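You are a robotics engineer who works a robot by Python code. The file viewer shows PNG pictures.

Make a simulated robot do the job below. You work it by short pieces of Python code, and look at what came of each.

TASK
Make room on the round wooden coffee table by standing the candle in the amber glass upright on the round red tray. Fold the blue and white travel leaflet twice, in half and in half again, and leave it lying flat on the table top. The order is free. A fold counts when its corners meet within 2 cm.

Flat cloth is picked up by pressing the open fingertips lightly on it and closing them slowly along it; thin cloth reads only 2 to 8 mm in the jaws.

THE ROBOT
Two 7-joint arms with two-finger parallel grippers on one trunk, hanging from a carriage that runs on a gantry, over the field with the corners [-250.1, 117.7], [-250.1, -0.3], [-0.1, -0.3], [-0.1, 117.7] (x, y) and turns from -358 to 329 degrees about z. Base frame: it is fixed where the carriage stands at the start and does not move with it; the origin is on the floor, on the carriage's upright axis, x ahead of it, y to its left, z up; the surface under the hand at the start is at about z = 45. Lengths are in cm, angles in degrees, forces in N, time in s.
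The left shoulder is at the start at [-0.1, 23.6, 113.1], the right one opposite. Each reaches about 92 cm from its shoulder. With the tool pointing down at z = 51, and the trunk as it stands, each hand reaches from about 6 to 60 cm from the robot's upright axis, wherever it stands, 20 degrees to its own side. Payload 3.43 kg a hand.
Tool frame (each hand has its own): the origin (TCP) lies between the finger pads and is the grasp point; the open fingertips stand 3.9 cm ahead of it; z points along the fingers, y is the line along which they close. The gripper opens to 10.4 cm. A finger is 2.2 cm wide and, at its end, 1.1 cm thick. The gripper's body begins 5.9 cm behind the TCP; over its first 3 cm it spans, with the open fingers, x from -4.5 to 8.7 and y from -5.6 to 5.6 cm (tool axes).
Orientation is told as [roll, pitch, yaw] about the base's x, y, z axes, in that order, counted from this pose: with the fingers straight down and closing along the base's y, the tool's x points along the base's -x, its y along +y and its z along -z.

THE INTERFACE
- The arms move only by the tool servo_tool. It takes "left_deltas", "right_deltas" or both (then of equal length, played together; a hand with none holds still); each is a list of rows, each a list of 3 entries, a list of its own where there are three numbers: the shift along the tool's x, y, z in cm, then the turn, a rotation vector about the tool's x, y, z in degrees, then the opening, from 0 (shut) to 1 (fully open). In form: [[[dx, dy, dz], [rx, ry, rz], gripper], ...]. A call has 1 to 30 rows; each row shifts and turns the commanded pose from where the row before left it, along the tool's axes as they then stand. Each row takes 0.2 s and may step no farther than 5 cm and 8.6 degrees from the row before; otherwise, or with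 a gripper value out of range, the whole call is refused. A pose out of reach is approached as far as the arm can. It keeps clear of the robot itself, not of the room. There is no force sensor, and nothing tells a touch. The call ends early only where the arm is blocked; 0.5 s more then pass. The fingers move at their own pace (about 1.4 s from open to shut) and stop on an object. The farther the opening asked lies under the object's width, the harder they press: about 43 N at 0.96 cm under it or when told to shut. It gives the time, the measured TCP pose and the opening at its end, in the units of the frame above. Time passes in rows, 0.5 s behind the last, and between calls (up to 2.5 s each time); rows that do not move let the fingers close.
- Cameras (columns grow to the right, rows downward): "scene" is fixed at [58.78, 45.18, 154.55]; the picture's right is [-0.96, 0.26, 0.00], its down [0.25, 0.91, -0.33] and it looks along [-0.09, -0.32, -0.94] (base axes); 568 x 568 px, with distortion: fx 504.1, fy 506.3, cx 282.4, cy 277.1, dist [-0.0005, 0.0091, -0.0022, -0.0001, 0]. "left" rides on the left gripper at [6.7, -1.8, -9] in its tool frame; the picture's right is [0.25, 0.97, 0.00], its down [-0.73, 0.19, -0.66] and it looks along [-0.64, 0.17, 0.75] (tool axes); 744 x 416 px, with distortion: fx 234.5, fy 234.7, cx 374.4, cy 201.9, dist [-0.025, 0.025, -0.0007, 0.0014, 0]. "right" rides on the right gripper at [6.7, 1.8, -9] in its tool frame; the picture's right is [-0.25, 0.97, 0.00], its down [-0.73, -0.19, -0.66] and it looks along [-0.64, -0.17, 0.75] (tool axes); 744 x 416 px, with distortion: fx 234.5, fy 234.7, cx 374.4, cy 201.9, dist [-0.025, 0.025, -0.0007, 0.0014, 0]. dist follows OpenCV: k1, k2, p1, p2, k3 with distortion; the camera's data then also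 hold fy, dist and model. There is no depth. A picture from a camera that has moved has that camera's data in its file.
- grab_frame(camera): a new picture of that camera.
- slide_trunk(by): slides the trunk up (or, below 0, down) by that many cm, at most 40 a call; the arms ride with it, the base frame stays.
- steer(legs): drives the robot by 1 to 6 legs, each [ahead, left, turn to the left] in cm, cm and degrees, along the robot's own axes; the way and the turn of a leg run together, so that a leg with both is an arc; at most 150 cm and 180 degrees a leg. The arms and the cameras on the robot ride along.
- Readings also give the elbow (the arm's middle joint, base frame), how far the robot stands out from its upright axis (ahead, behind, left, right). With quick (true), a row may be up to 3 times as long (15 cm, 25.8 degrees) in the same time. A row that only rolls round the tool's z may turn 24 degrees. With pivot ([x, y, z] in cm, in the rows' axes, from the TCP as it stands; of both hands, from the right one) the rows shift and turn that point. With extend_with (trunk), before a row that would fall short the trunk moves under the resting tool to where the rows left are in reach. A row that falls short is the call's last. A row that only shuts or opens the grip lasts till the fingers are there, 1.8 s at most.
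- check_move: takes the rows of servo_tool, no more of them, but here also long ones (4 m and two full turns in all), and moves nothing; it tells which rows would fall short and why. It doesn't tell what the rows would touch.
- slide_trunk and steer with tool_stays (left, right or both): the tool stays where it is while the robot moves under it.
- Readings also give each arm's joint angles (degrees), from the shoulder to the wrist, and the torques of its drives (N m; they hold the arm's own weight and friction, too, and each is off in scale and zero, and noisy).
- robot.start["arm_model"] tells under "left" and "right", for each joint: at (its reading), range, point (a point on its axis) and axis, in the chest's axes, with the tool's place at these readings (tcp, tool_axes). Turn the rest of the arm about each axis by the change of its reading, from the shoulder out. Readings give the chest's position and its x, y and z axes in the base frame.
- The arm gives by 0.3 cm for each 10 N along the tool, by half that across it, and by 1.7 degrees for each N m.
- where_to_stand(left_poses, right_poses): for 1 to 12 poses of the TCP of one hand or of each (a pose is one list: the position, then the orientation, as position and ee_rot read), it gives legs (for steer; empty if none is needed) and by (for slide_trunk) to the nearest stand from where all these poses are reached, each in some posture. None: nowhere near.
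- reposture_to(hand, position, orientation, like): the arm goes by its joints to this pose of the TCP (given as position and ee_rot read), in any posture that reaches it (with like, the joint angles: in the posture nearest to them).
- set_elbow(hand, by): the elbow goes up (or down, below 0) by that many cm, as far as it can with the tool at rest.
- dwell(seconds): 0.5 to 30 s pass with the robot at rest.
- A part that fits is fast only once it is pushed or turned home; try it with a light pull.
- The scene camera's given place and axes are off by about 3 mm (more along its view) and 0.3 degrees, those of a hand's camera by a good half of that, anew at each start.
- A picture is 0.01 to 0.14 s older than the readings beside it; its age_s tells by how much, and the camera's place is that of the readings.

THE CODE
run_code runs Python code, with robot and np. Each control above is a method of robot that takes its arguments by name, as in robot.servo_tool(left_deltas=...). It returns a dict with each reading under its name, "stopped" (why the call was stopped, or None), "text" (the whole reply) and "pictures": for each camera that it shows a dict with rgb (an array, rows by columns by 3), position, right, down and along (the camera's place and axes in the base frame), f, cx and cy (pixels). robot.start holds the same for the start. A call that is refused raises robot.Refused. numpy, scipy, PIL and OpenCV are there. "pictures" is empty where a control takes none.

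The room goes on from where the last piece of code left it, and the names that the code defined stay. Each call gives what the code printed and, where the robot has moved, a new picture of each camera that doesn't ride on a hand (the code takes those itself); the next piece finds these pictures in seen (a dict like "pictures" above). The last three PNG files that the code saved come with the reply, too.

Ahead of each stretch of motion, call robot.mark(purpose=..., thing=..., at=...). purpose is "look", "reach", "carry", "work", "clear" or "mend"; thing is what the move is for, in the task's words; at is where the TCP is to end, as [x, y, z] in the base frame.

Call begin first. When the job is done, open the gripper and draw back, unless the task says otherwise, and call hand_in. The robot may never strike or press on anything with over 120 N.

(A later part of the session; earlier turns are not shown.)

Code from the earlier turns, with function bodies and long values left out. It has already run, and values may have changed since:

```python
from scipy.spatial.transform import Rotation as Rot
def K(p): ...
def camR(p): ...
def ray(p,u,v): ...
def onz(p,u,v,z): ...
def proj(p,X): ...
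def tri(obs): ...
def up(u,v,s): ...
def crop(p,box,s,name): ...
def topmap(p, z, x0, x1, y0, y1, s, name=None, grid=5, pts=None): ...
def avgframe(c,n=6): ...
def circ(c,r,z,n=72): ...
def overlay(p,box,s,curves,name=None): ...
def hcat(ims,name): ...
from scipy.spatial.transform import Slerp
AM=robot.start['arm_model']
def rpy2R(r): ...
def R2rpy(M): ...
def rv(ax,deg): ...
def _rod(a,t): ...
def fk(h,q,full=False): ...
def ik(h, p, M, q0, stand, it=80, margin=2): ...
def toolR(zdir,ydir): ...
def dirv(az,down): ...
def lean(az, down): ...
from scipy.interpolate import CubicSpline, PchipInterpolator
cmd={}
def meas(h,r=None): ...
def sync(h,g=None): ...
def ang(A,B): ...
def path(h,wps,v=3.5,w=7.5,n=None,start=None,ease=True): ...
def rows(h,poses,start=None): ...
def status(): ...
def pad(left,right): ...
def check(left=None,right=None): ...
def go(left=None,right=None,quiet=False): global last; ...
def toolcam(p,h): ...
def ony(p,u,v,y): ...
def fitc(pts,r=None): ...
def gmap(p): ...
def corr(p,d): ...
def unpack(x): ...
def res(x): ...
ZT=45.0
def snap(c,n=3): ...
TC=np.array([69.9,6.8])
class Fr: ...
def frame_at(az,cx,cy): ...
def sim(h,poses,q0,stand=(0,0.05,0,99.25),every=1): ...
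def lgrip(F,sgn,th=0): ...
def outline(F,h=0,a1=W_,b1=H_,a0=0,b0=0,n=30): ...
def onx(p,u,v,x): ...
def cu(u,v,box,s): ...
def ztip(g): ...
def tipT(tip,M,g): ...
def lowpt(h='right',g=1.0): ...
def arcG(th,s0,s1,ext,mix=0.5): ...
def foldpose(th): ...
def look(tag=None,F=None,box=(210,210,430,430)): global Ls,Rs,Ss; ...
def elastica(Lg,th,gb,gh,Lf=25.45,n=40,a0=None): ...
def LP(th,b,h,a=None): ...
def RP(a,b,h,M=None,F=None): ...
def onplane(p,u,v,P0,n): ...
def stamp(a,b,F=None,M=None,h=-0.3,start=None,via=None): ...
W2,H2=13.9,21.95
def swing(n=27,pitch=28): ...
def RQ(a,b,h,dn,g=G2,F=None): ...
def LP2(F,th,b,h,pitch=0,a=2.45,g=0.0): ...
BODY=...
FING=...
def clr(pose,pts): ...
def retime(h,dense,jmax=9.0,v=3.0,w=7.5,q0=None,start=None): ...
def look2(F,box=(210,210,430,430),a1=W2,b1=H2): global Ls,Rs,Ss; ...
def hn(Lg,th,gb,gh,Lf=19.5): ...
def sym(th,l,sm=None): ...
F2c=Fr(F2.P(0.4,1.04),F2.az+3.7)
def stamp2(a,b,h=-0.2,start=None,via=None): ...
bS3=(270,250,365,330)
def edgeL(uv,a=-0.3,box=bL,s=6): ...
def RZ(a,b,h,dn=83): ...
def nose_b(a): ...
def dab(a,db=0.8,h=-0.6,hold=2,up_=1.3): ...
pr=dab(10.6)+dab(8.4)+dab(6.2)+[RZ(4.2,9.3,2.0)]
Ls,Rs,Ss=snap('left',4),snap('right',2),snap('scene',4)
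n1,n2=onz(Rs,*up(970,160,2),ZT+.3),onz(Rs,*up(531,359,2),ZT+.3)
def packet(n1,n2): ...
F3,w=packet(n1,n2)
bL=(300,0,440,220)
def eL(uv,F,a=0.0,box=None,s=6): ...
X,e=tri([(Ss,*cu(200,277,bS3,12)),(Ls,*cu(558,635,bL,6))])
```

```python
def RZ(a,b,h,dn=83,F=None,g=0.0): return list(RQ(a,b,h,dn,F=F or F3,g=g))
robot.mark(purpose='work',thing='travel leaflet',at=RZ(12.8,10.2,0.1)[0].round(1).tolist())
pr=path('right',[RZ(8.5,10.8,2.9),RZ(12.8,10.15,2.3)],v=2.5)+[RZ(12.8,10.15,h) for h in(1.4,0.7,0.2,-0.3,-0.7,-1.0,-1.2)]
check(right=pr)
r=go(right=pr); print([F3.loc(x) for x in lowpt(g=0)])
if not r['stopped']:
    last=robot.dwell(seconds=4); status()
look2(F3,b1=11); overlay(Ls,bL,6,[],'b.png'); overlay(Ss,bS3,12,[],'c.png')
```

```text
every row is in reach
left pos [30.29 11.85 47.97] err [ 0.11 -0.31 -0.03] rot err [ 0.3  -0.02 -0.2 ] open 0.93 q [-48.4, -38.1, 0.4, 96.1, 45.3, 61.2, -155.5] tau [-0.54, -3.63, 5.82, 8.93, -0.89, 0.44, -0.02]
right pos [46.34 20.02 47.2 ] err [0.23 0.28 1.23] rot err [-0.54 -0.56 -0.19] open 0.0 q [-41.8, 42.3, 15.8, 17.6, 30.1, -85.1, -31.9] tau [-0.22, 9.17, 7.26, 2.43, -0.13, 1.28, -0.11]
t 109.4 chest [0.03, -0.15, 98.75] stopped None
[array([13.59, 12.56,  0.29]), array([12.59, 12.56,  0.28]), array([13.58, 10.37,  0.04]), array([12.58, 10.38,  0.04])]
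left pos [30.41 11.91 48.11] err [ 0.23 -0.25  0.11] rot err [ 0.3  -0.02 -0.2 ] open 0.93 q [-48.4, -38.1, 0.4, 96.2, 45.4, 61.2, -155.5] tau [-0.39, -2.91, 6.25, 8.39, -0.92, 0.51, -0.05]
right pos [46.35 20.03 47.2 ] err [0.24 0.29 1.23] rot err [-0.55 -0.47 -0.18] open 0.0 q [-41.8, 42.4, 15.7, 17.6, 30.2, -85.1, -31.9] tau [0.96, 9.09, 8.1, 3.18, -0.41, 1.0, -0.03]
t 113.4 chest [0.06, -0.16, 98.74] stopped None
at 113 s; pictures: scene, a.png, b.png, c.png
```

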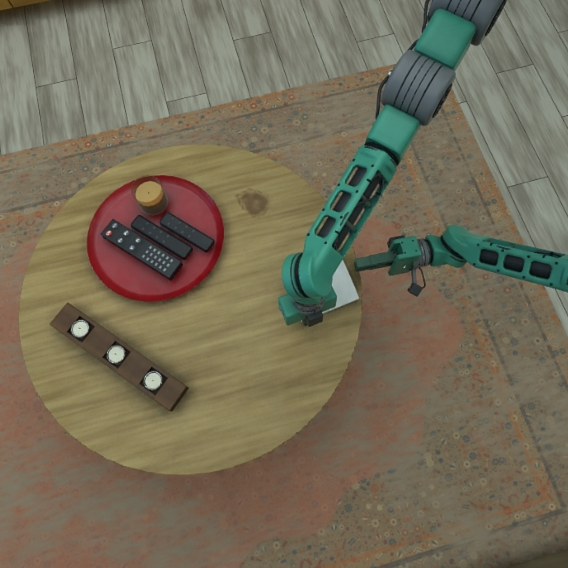

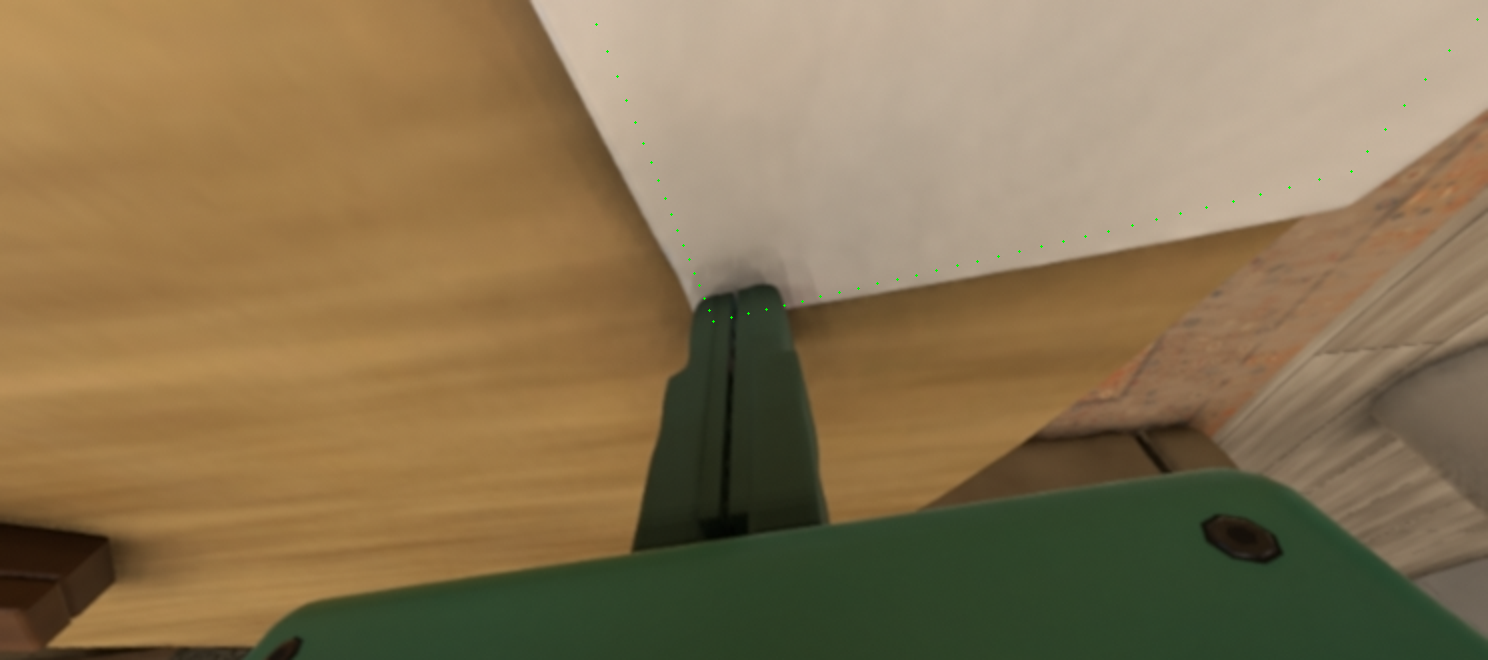

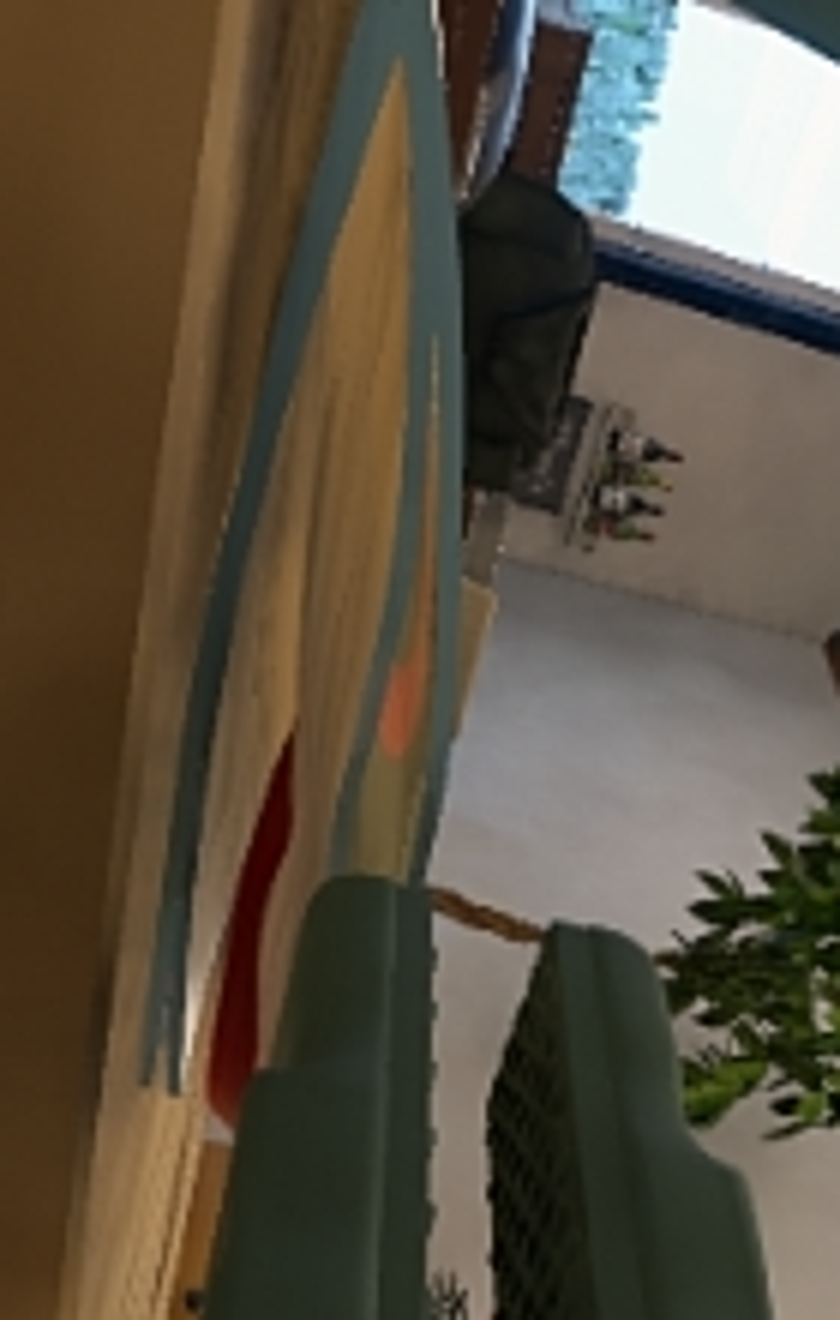

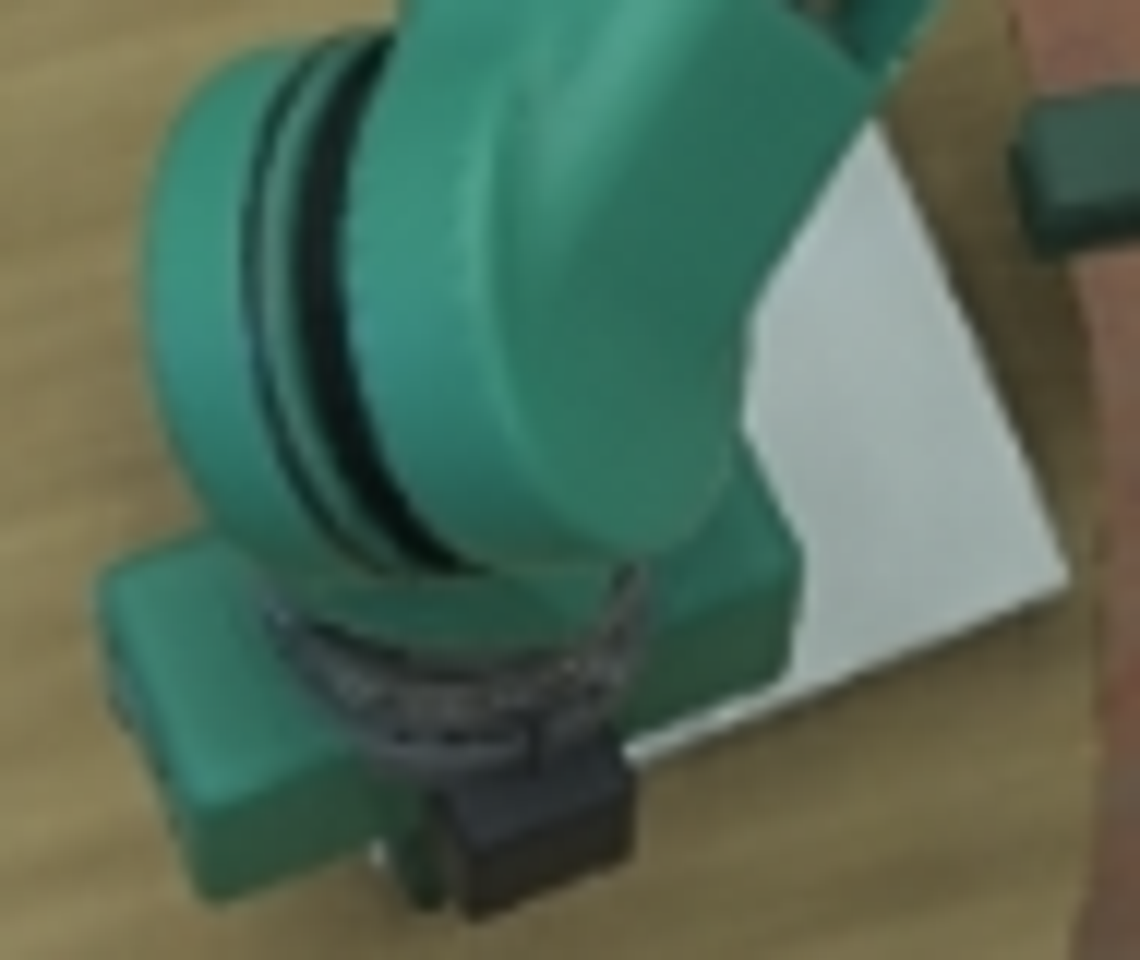

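```python
go(right=[RZ(12.8,10.15,h) for h in(-0.3,0.6,1.6,2.4)])
import time
for i in range(12): robot.grab_frame(camera='left')
look2(F3,b1=11); overlay(Ls,bL,6,[],'b.png'); overlay(Ss,bS3,12,[],'c.png')
```

```text
left pos [30.38 11.95 48.15] err [ 0.2  -0.21  0.15] rot err [ 0.3  -0.02 -0.2 ] open 0.93 q [-48.4, -38.2, 0.4, 96.3, 45.4, 61.1, -155.6] tau [-1.01, -2.64, 6.31, 8.44, -0.9, 0.55, -0.05]
right pos [45.95 19.66 49.36] err [-0.16 -0.08 -0.21] rot err [-0.36 -0.34 -0.07] open 0.0 q [-41.7, 35.1, 24.8, 20.4, 32.7, -91.2, -29.2] tau [0.32, 18.56, 20.69, 12.41, 0.16, -0.06, 0.03]
t 114.7 chest [0.04, -0.13, 98.73] stopped None
at 115 s; pictures: scene, a.png, b.png, c.png
```

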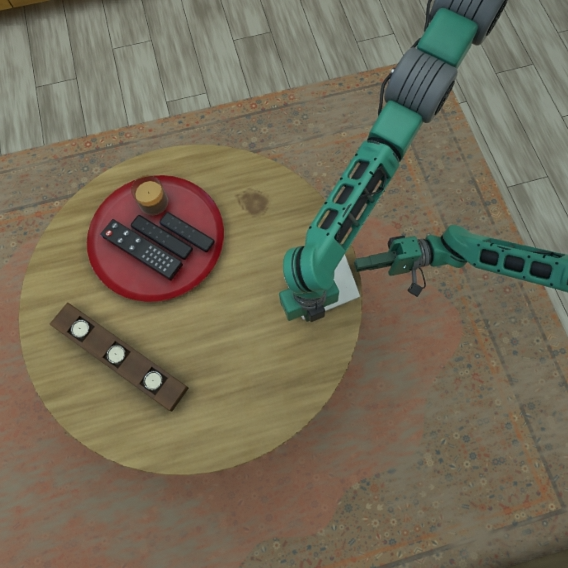

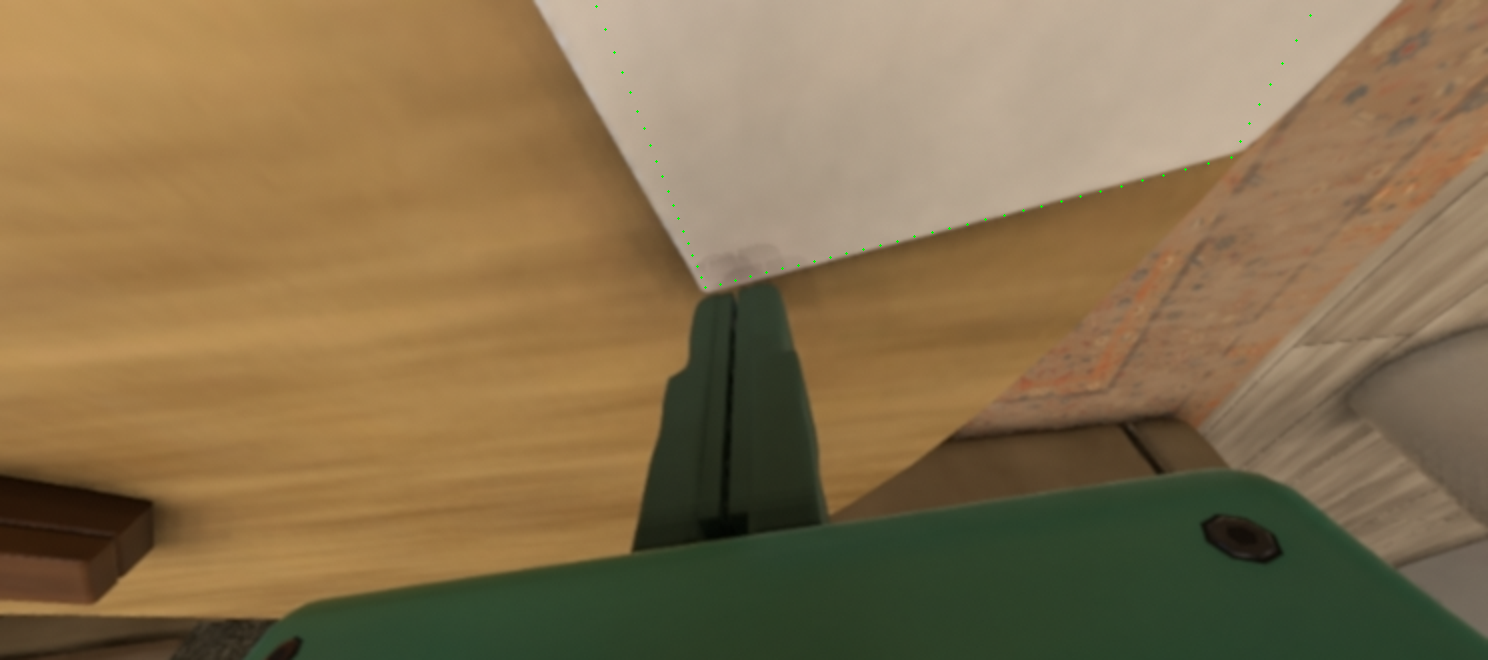

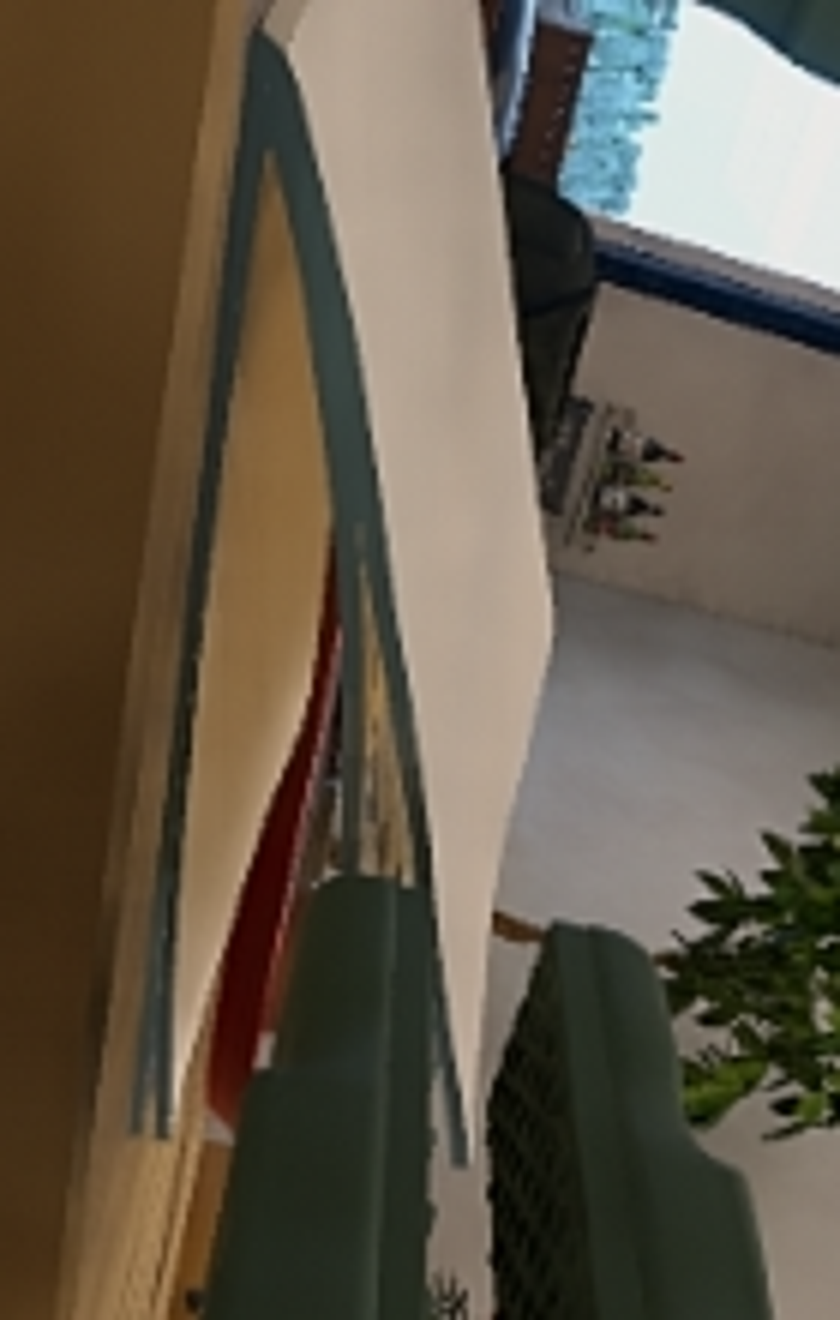

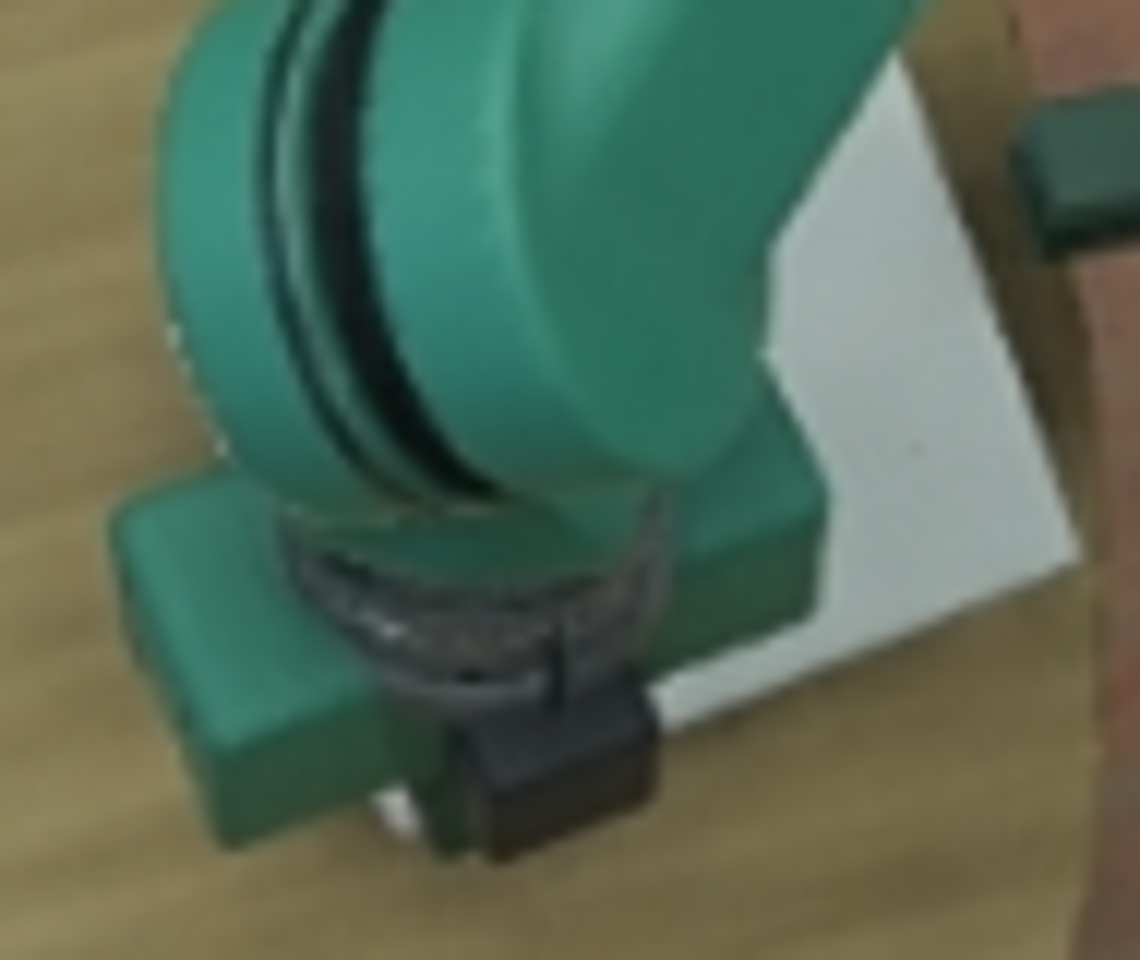

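```python
n1,n2=onz(Rs,*up(1245,149,2),ZT+.3),onz(Rs,*up(704,292,2),ZT+.3)
F3,w=packet(n1,n2); print(F3.A,F3.az,w)
def dab(a,b=10.15,h=-0.7,F=None):
    return [RZ(a,b,x,F=F) for x in[2.0,1.1,0.3,-0.3,h,h,0.3,1.5,2.1]]
pr=path('right',[RZ(8.8,10.15,2.4)],v=2.5,ease=False)+dab(6.6)+dab(4.2)+dab(1.5)
robot.mark(purpose='work',thing='travel leaflet',at=RZ(1.5,10.15,0.1)[0].round(1).tolist())
go(right=pr)
for i in range(12): robot.grab_frame(camera='left')
look2(F3,b1=11); overlay(Ls,bL,6,[],'b.png'); overlay(Ss,bS3,12,[],'c.png')
```

```text
[34.82  7.17 45.  ] 8.039191843855962 14.088940317683594
left pos [30.38 11.95 48.11] err [ 0.2  -0.21  0.11] rot err [ 0.3  -0.02 -0.2 ] open 0.93 q [-48.4, -38.2, 0.4, 96.2, 45.4, 61.2, -155.5] tau [-0.99, -2.86, 6.5, 8.33, -0.86, 0.59, -0.02]
right pos [34.67 18.06 49.25] err [-0.1  -0.2  -0.02] rot err [-0.28 -0.14  0.25] open 0.0 q [-48.6, 0.7, 49.7, 38.1, 36.5, -101.3, -18.6] tau [0.35, 13.89, 21.08, 12.35, 0.24, 0.07, 0.01]
t 121.2 chest [0.04, -0.13, 98.73] stopped None
at 122 s; pictures: scene, a.png, b.png, c.png
```

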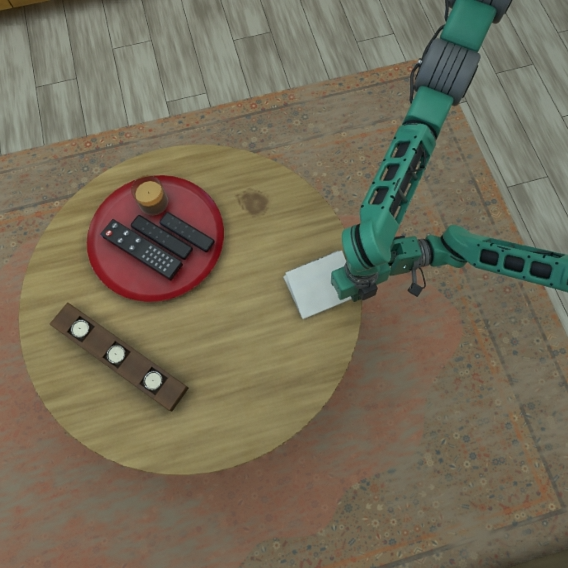

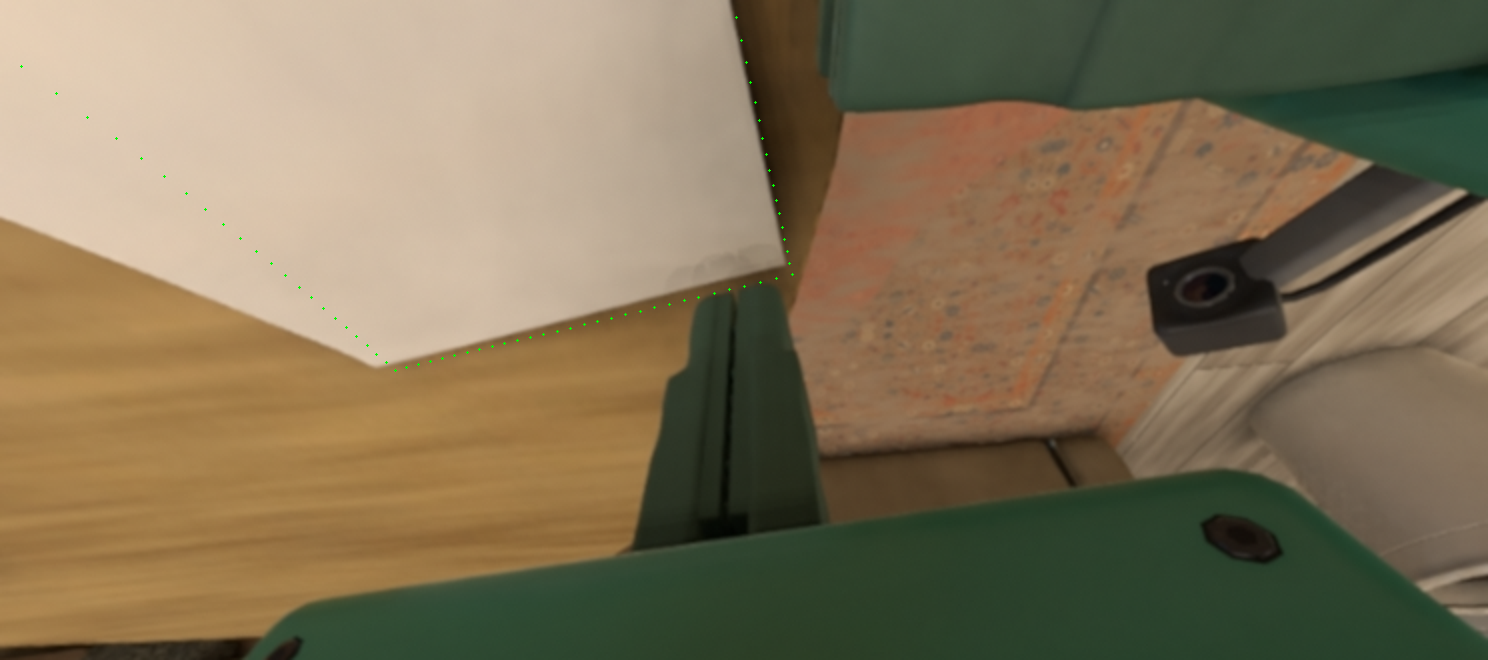

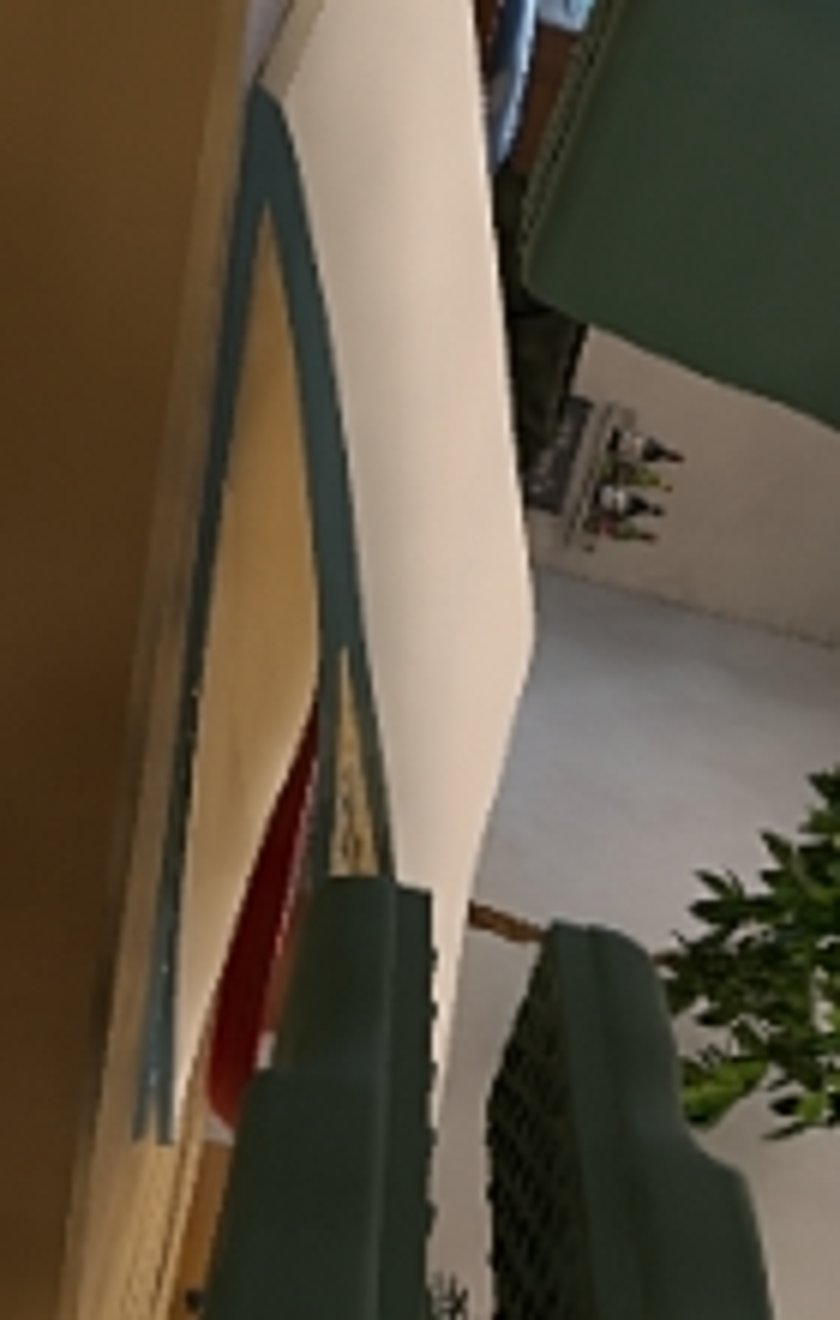

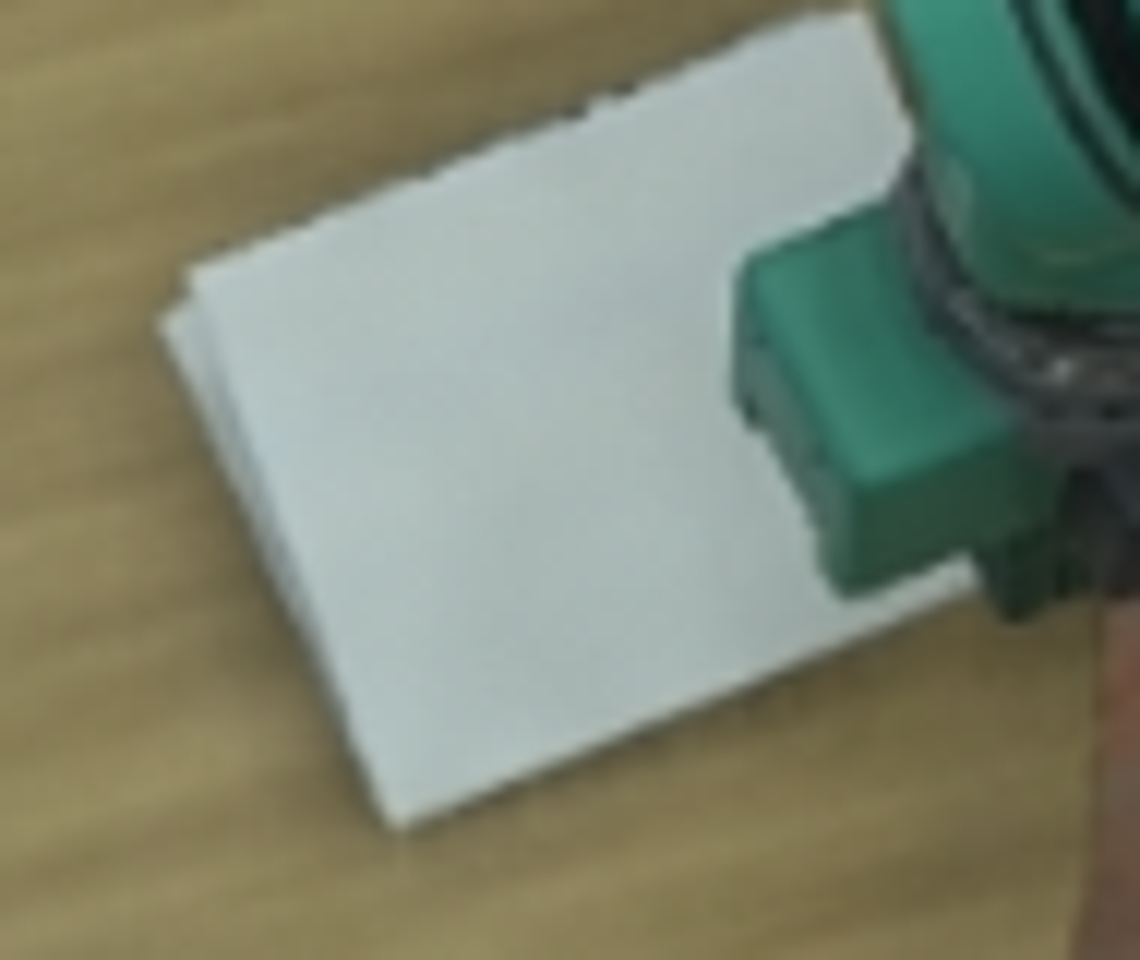

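```python
n1,n2=onz(Rs,*up(786,266,2),ZT+.3),onz(Rs,*up(377,367,2),ZT+.3)
F3,w=packet(n1,n2); print(F3.A,F3.az,w)
X,e=tri([(Ss,*cu(187,272,bS3,12)),(Ls,*cu(535,640,bL,6))]); print('top far',F3.loc(X),e, 'near',eL((393,870),F3))
# F4: origin at the crossing of the creases, e1 along the second fold into the table, e2 toward the free edge
F4=frame_at(-25,39.6,3.5); print('F4',F4.A)
def vert(az): return lean(az,90)
c0=F3.P(7,5.5); c1=F4.P(7,5.5); rot=(F4.az+180)-F3.az; pin_loc=np.array([1.8-7,9.75-5.5]); print(c0,c1,rot)
cs_=PchipInterpolator([0,.25,.65,1],np.array([c0,[44.3,14.6,ZT],[44.2,18.8,ZT],c1]))
def turnpose(u,h):
    Fu=Fr(cs_(u),F3.az+rot*u); M=vert(F3.az+45+rot*u); return [tipT(Fu.P(*pin_loc,h),M,0),M,0.0]
down=path('right',[turnpose(0,1.9)],ease=False)+[turnpose(0,h) for h in(1.1,0.4,0.0,-0.2)]
qd=sim('right',down,last['right_joint angles'],stand=(0,-.1,0,98.75),every=4)
turn=retime('right',[turnpose(u,-0.2) for u in np.linspace(0,1,80)[1:]],jmax=10,v=1.5,w=7.5,q0=qd,start=down[-1])
for u in np.linspace(0,1,9):
    Fu=Fr(cs_(u),F3.az+rot*u); cn=np.array([Fu.P(a,b) for a in(-7,7) for b in(-5.5,5.5)])
    print(round(u,2),turnpose(u,0)[0],'max R',np.hypot(*(cn[:,:2]-TC).T).max().round(1),'to left tips',np.hypot(*(cn[:,:2]-[32.4,11.8]).T).min().round(1))
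check(right=down+turn[::2]+[turn[-1]])
```

```text
[35.01  6.87 45.  ] 8.246954692594056 14.126786453118177
top far [13.5   0.54  4.7 ] [0.37, 0.37] near [-0.    5.06  2.13]
F4 [32.53 20.36 45.  ]
[41.15 13.31 45.  ] [41.2  22.39 45.  ] 146.75304530740596
0 [34.9 18.  49.2] [ -48.    1.   50.   37.   36. -101.  -12.] 0.0
4 [35.2 17.2 49. ] [ -49.    2.   52.   33.   33. -103.   15.] 0.0
8 [35.4 16.8 47.4] [ -49.    5.   50.   30.   32. -102.   27.] 0.0
10 [35.4 16.8 46.8] [ -49.    5.   49.   29.   31. -101.   27.] 0.0
retime 22 rows, worst ik 0.01 end q [ -42.   29.   24.   29.   30.  -98. -128.]
0.0 [35.4  16.77 47.05] max R 38.1 to left tips 5.6
0.12 [36.72 15.32 47.05] max R 36.4 to left tips 4.4
0.25 [37.62 13.94 47.05] max R 35.1 to left tips 3.5
0.38 [38.16 12.96 47.05] max R 34.1 to left tips 3.8
0.5 [39.3  12.57 47.05] max R 35.1 to left tips 5.5
0.62 [40.93 12.68 47.05] max R 36.8 to left tips 7.7
0.75 [42.56 13.24 47.05] max R 38.0 to left tips 9.9
0.88 [43.57 14.46 47.05] max R 39.1 to left tips 10.2
1.0 [44.12 16.34 47.05] max R 40.3 to left tips 8.6
every row is in reach
at 122 s; pictures: scene
```

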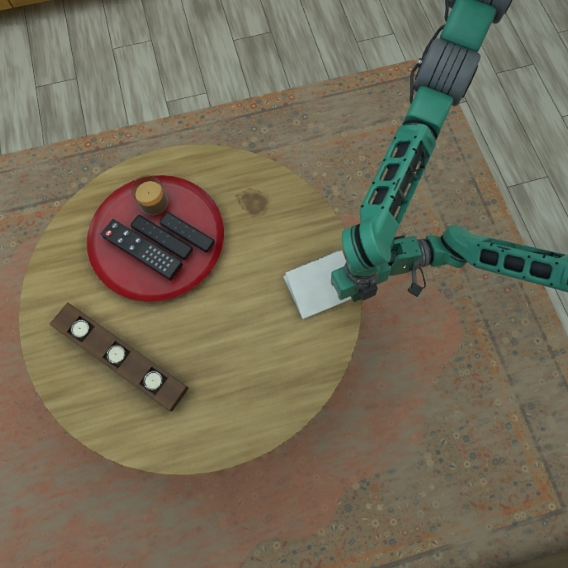

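```python
import inspect
look2(F3)
```

```text
at 122 s; pictures: a.png, b.png, c.png
```

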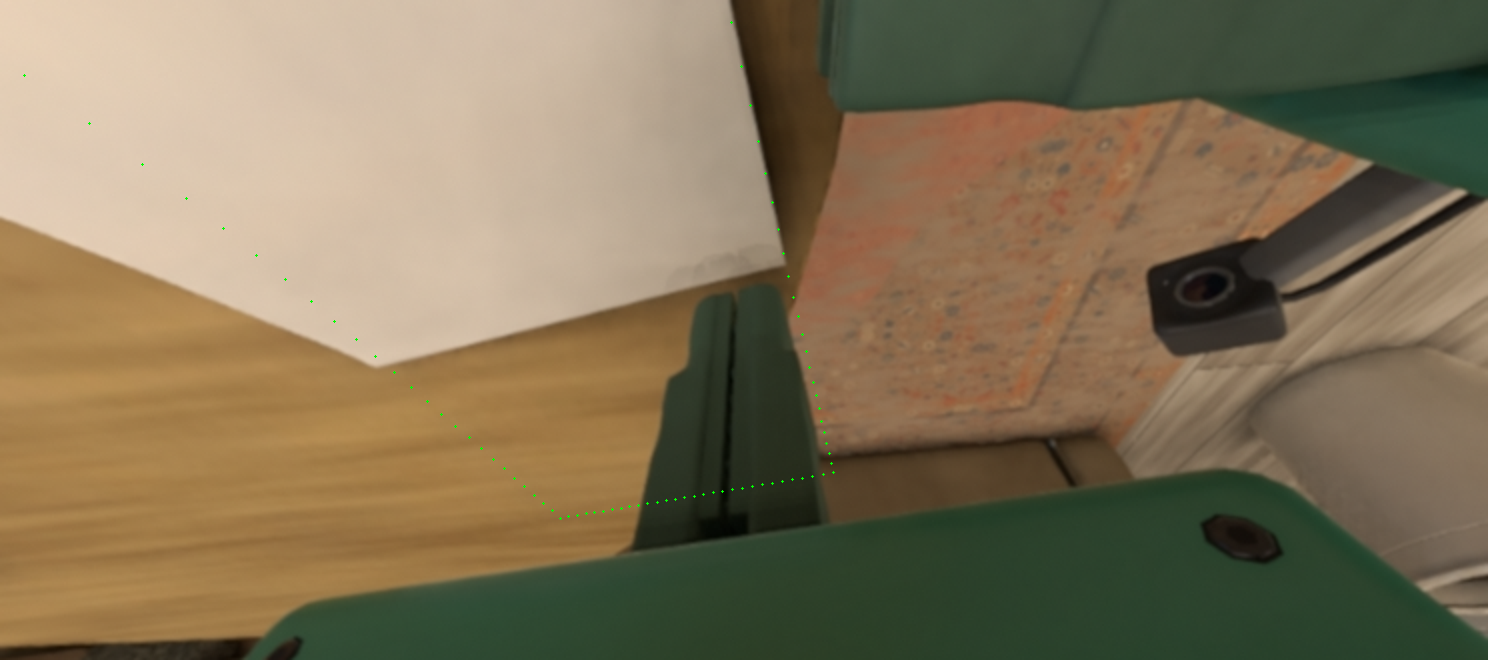

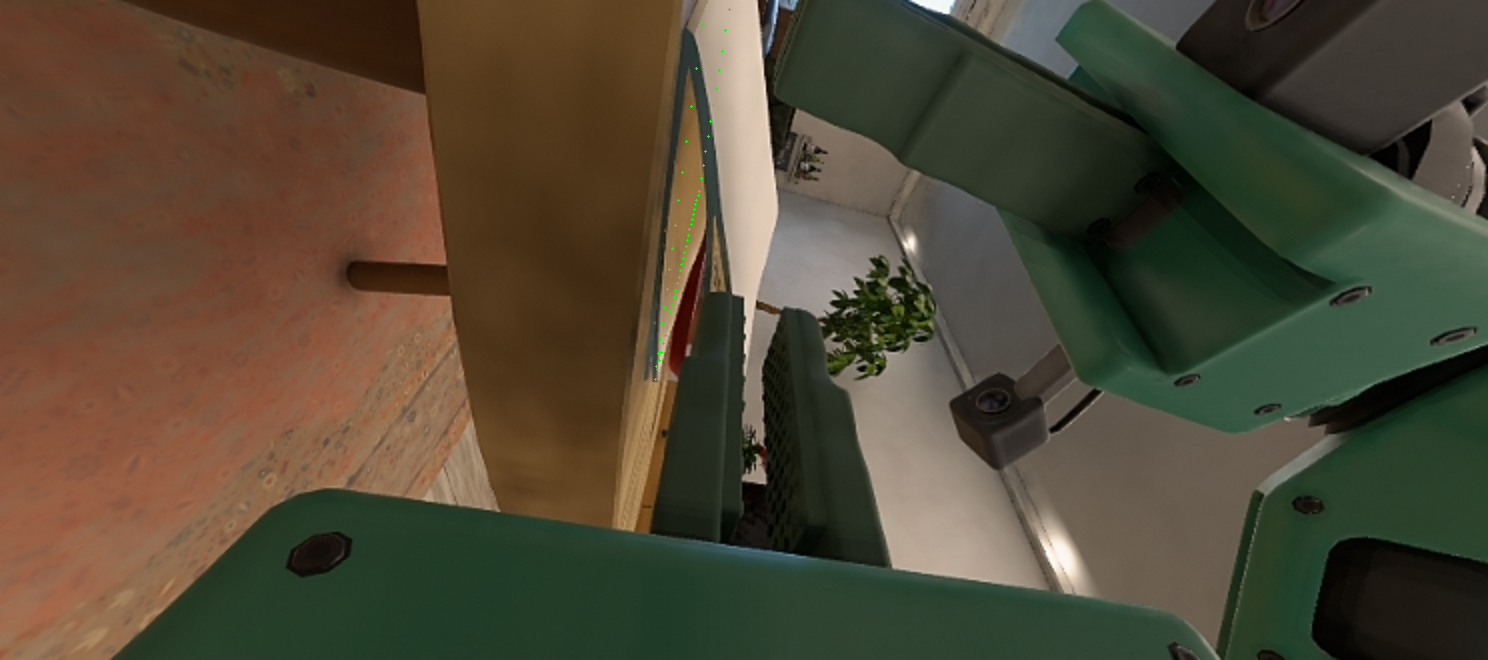

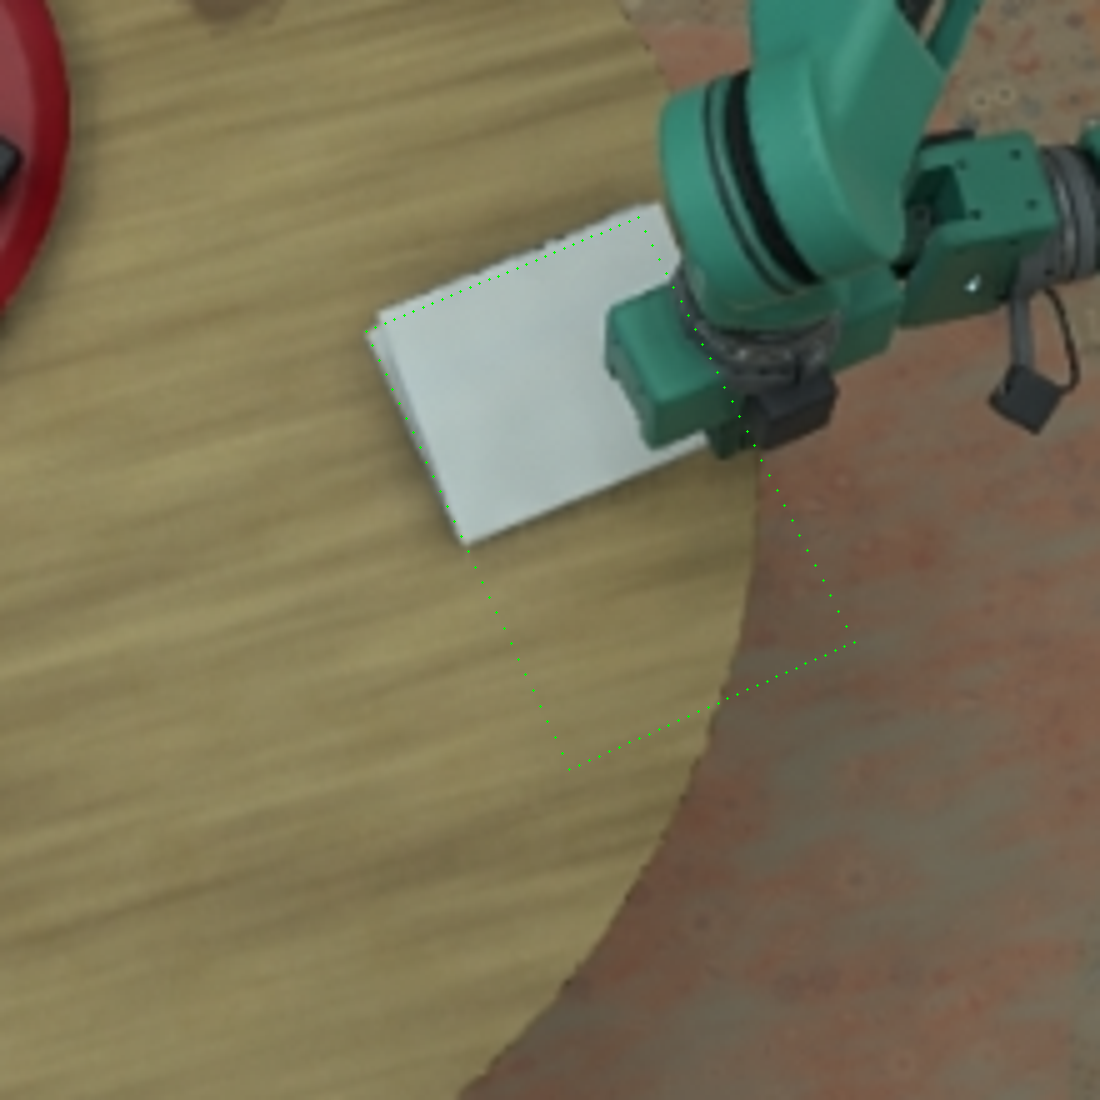

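```python
np.set_printoptions(precision=2,suppress=True,linewidth=160)
print(len(down),len(turn),pin_loc,rot,F4.az,F4.P(0,0,0))
for x in down+turn[::4]+turn[-1:]: print(x[0],x[1][:,0],x[2])
print(BODY.shape,BODY.min(0),BODY.max(0),FING.shape,FING.min(0),FING.max(0))
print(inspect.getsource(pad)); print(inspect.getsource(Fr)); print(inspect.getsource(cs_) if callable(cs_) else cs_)
print(cmd)
print(AM['left']['range'])
```

```text
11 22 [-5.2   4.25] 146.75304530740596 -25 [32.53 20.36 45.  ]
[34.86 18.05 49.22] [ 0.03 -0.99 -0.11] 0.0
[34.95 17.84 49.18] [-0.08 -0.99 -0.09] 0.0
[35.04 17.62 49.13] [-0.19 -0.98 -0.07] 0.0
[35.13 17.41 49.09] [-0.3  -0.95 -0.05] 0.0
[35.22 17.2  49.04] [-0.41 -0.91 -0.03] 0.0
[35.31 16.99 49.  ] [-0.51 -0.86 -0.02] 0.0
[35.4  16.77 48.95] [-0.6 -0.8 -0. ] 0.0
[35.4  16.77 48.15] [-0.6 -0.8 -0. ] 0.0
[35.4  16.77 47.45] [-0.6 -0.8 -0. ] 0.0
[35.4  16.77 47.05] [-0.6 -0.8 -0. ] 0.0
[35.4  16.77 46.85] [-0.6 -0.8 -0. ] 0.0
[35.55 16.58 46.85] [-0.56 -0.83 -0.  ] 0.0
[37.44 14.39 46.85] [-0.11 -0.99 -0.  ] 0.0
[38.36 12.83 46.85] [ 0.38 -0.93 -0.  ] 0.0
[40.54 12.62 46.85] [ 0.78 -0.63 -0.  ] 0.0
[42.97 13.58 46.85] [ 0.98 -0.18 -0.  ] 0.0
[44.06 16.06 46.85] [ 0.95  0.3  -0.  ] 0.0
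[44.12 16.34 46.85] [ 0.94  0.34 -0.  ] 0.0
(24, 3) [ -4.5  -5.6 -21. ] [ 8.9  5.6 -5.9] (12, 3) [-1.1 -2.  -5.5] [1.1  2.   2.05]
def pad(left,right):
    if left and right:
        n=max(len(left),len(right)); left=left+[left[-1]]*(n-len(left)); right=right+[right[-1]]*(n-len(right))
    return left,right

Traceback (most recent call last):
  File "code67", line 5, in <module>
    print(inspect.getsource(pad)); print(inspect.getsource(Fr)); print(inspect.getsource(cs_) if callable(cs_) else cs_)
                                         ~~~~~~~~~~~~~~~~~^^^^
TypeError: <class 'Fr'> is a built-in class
at 122 s; pictures: none, as the robot has not moved
```

```python
def LM(az,th,pitch=0):
    F=Fr(np.zeros(2),az); return rv(F.e2,pitch)@lgrip(F,-1,th)
p0,M0,g0=cmd['left']; print(p0,g0,ang(M0,LM(-4,180)))
pre=F4.P(-5.8,8.3,4.0); print('pre',pre)
def polar(p): d=p[:2]-TC; return np.hypot(*d),np.degrees(np.arctan2(d[1],d[0]))
r0,f0=polar(p0); r1,f1=polar(pre); print(r0,f0,r1,f1)
def sm(u): u=np.clip(u,0,1); return u*u*(3-2*u)
N=33; Lw=[]
dM=M0@LM(-4,180).T
for i in range(1,N+1):
    u=i/N
    r=r0+(r1+0.3-r0)*sm(u/0.25)-0.3*sm((u-.7)/.3); f=f0+(f1-f0)*sm((u-0.3)/0.7)
    ur=np.clip((u-0.06)/0.94,0,1); a_=0.15; ur=np.where(ur<a_,ur*ur/(2*a_*(1-a_)),np.where(ur>1-a_,1-(1-ur)**2/(2*a_*(1-a_)),(ur-a_/2)/(1-a_)))
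    az=-4+(-25+4)*sm((u-0.3)/0.7); th=180+(15-180)*float(ur)
    M=Slerp([0,1],Rot.from_matrix([dM,np.eye(3)]))(min(1,u*4)).as_matrix()@LM(az,th)
    Lw.append([np.r_[TC+r*np.array([np.cos(np.radians(f)),np.sin(np.radians(f))]),p0[2]+(pre[2]-p0[2])*sm(u)],M,g0+(0.34-g0)*sm((u-.3)/.6)])
ch=last['chest position']; st=(ch[0],ch[1],0,ch[2])
q=np.array(last['left_joint angles'],float); RW=down+turn
prev=cmd['left']
for i,x in enumerate(Lw):
    q2,e=ik('left',x[0],x[1],q,st)
    XL=x[0]+np.r_[BODY,FING]@x[1].T; XR=RW[i][0]+np.r_[BODY,FING]@RW[i][1].T
    dmin=np.linalg.norm(XL[:,None]-XR[None],axis=2).min()
    print(i,x[0],q2.round(),round(e,2),'dq',np.abs(q2-q).max().round(1),'ang',round(ang(prev[1],x[1]),1),'clr',clr(x,BODY),clr(x,FING),'hands',round(dmin,1)); q=q2; prev=x
```

```text
[30.18 12.16 48.  ] 0.09 9.880931769703943e-15
pre [30.78 30.34 49.  ]
40.08359270858231 172.32042948814725 45.65303932927139 148.96471760338775
0 [29.94 12.19 48.  ] [ -49.  -38.    0.   96.   45.   62. -156.] 0.0 dq 0.8 ang 0.0 clr 6.8 1.8 hands 4.0
1 [29.32 12.27 48.01] [ -51.  -39.    0.   97.   46.   64. -157.] 0.0 dq 2.0 ang 0.0 clr 7.5 1.8 hands 4.1
2 [28.43 12.39 48.02] [ -54.  -40.    0.   97.   47.   67. -158.] 0.0 dq 3.0 ang 0.7 clr 8.4 1.8 hands 4.5
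3 [27.4  12.53 48.04] [ -58.  -41.   -0.   98.   48.   71. -158.] 0.0 dq 3.9 ang 2.0 clr 9.4 2.4 hands 5.1
4 [26.36 12.67 48.06] [ -62.  -42.   -0.   98.   50.   75. -157.] 0.0 dq 4.5 ang 3.4 clr 10.5 3.2 hands 5.8
5 [25.42 12.8  48.09] [ -66.  -42.   -1.   99.   51.   80. -154.] 0.0 dq 4.5 ang 4.7 clr 11.4 4.0 hands 6.6
6 [24.72 12.89 48.12] [ -70.  -43.   -1.   99.   52.   84. -150.] 0.0 dq 4.1 ang 6.0 clr 12.1 4.6 hands 7.2
7 [24.37 12.94 48.15] [ -72.  -43.   -1.   99.   52.   85. -145.] 0.01 dq 5.2 ang 6.3 clr 12.5 4.9 hands 6.7
8 [24.36 12.94 48.18] [ -72.  -43.   -1.   99.   52.   86. -139.] 0.01 dq 6.1 ang 6.3 clr 12.5 4.9 hands 6.3
9 [24.36 12.94 48.22] [ -72.  -43.   -1.  100.   52.   86. -133.] 0.01 dq 6.2 ang 6.3 clr 12.5 4.9 hands 6.1
10 [24.38 13.06 48.26] [ -72.  -43.   -1.  100.   52.   85. -126.] 0.02 dq 6.7 ang 6.3 clr 12.5 4.9 hands 5.9
11 [24.42 13.37 48.3 ] [ -70.  -43.   -2.  100.   52.   83. -119.] 0.0 dq 7.6 ang 6.3 clr 12.5 4.9 hands 5.5
12 [24.49 13.85 48.34] [ -68.  -44.   -2.  101.   51.   81. -110.] 0.0 dq 8.3 ang 6.3 clr 12.5 4.9 hands 4.6
13 [24.59 14.48 48.39] [ -65.  -45.   -3.  101.   49.   77. -101.] 0.0 dq 9.4 ang 6.3 clr 12.4 4.9 hands 4.5
14 [24.73 15.25 48.43] [-60. -46.  -3. 102.  46.  72. -90.] 0.01 dq 10.9 ang 6.3 clr 12.4 5.0 hands 5.5
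15 [24.9  16.12 48.48] [-51. -47.  -4. 103.  40.  64. -76.] 0.0 dq 13.7 ang 6.3 clr 12.5 5.0 hands 6.0
16 [25.11 17.09 48.52] [-39. -47.  -4. 103.  29.  55. -58.] 0.02 dq 18.4 ang 6.4 clr 12.5 5.1 hands 5.6
17 [25.37 18.14 48.57] [-21. -48.  -5. 104.   6.  47. -30.] 0.01 dq 27.5 ang 6.4 clr 12.5 5.1 hands 5.7
18 [25.66 19.23 48.61] [ -1. -48.  -5. 104. -28.  46.   3.] 0.01 dq 34.1 ang 6.4 clr 12.5 5.2 hands 6.2
19 [25.99 20.37 48.66] [ 17. -47.  -5. 104. -57.  54.  26.] 0.01 dq 28.9 ang 6.4 clr 12.5 5.3 hands 7.4
20 [26.37 21.51 48.7 ] [ 30. -46.  -4. 103. -76.  64.  40.] 0.0 dq 18.5 ang 6.4 clr 12.6 5.2 hands 9.1
21 [26.77 22.66 48.74] [ 39. -45.  -3. 102. -87.  72.  49.] 0.0 dq 11.6 ang 6.4 clr 12.8 5.2 hands 11.0
22 [27.2  23.79 48.78] [ 44. -43.  -2. 102. -95.  78.  57.] 0.0 dq 7.8 ang 6.4 clr 12.9 5.2 hands 12.7
23 [27.66 24.87 48.82] [  48.  -41.   -2.  101. -100.   83.   65.] 0.0 dq 7.2 ang 6.4 clr 12.9 5.1 hands 13.4
24 [28.13 25.9  48.85] [  50.  -40.   -1.   99. -104.   86.   72.] 0.0 dq 7.0 ang 6.4 clr 12.8 5.1 hands 13.3
25 [28.62 26.85 48.88] [  52.  -38.   -0.   98. -107.   89.   78.] 0.0 dq 6.8 ang 6.4 clr 12.6 5.1 hands 13.1
26 [29.09 27.71 48.91] [  53.  -36.    0.   97. -110.   91.   85.] 0.0 dq 6.7 ang 6.4 clr 12.5 5.0 hands 12.9
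27 [29.54 28.46 48.94] [  54.  -35.    1.   96. -111.   93.   92.] 0.0 dq 6.7 ang 6.3 clr 12.4 5.0 hands 12.6
28 [29.95 29.11 48.96] [  54.  -33.    1.   95. -113.   94.   98.] 0.0 dq 6.3 ang 6.0 clr 12.3 5.0 hands 12.2
29 [30.29 29.63 48.98] [  54.  -32.    1.   94. -114.   95.  103.] 0.01 dq 5.0 ang 4.8 clr 12.2 5.0 hands 11.8
30 [30.55 30.01 48.99] [  55.  -31.    2.   93. -114.   96.  107.] 0.01 dq 3.5 ang 3.4 clr 12.2 4.9 hands 11.4
31 [30.72 30.25 49.  ] [  55.  -31.    2.   93. -115.   97.  109.] 0.0 dq 2.1 ang 2.0 clr 12.1 4.9 hands 11.1
32 [30.78 30.34 49.  ] [  55.  -31.    2.   93. -115.   97.  109.] 0.0 dq 0.7 ang 0.7 clr 12.1 4.9 hands 11.0
at 122 s; pictures: none, as the robot has not moved
```

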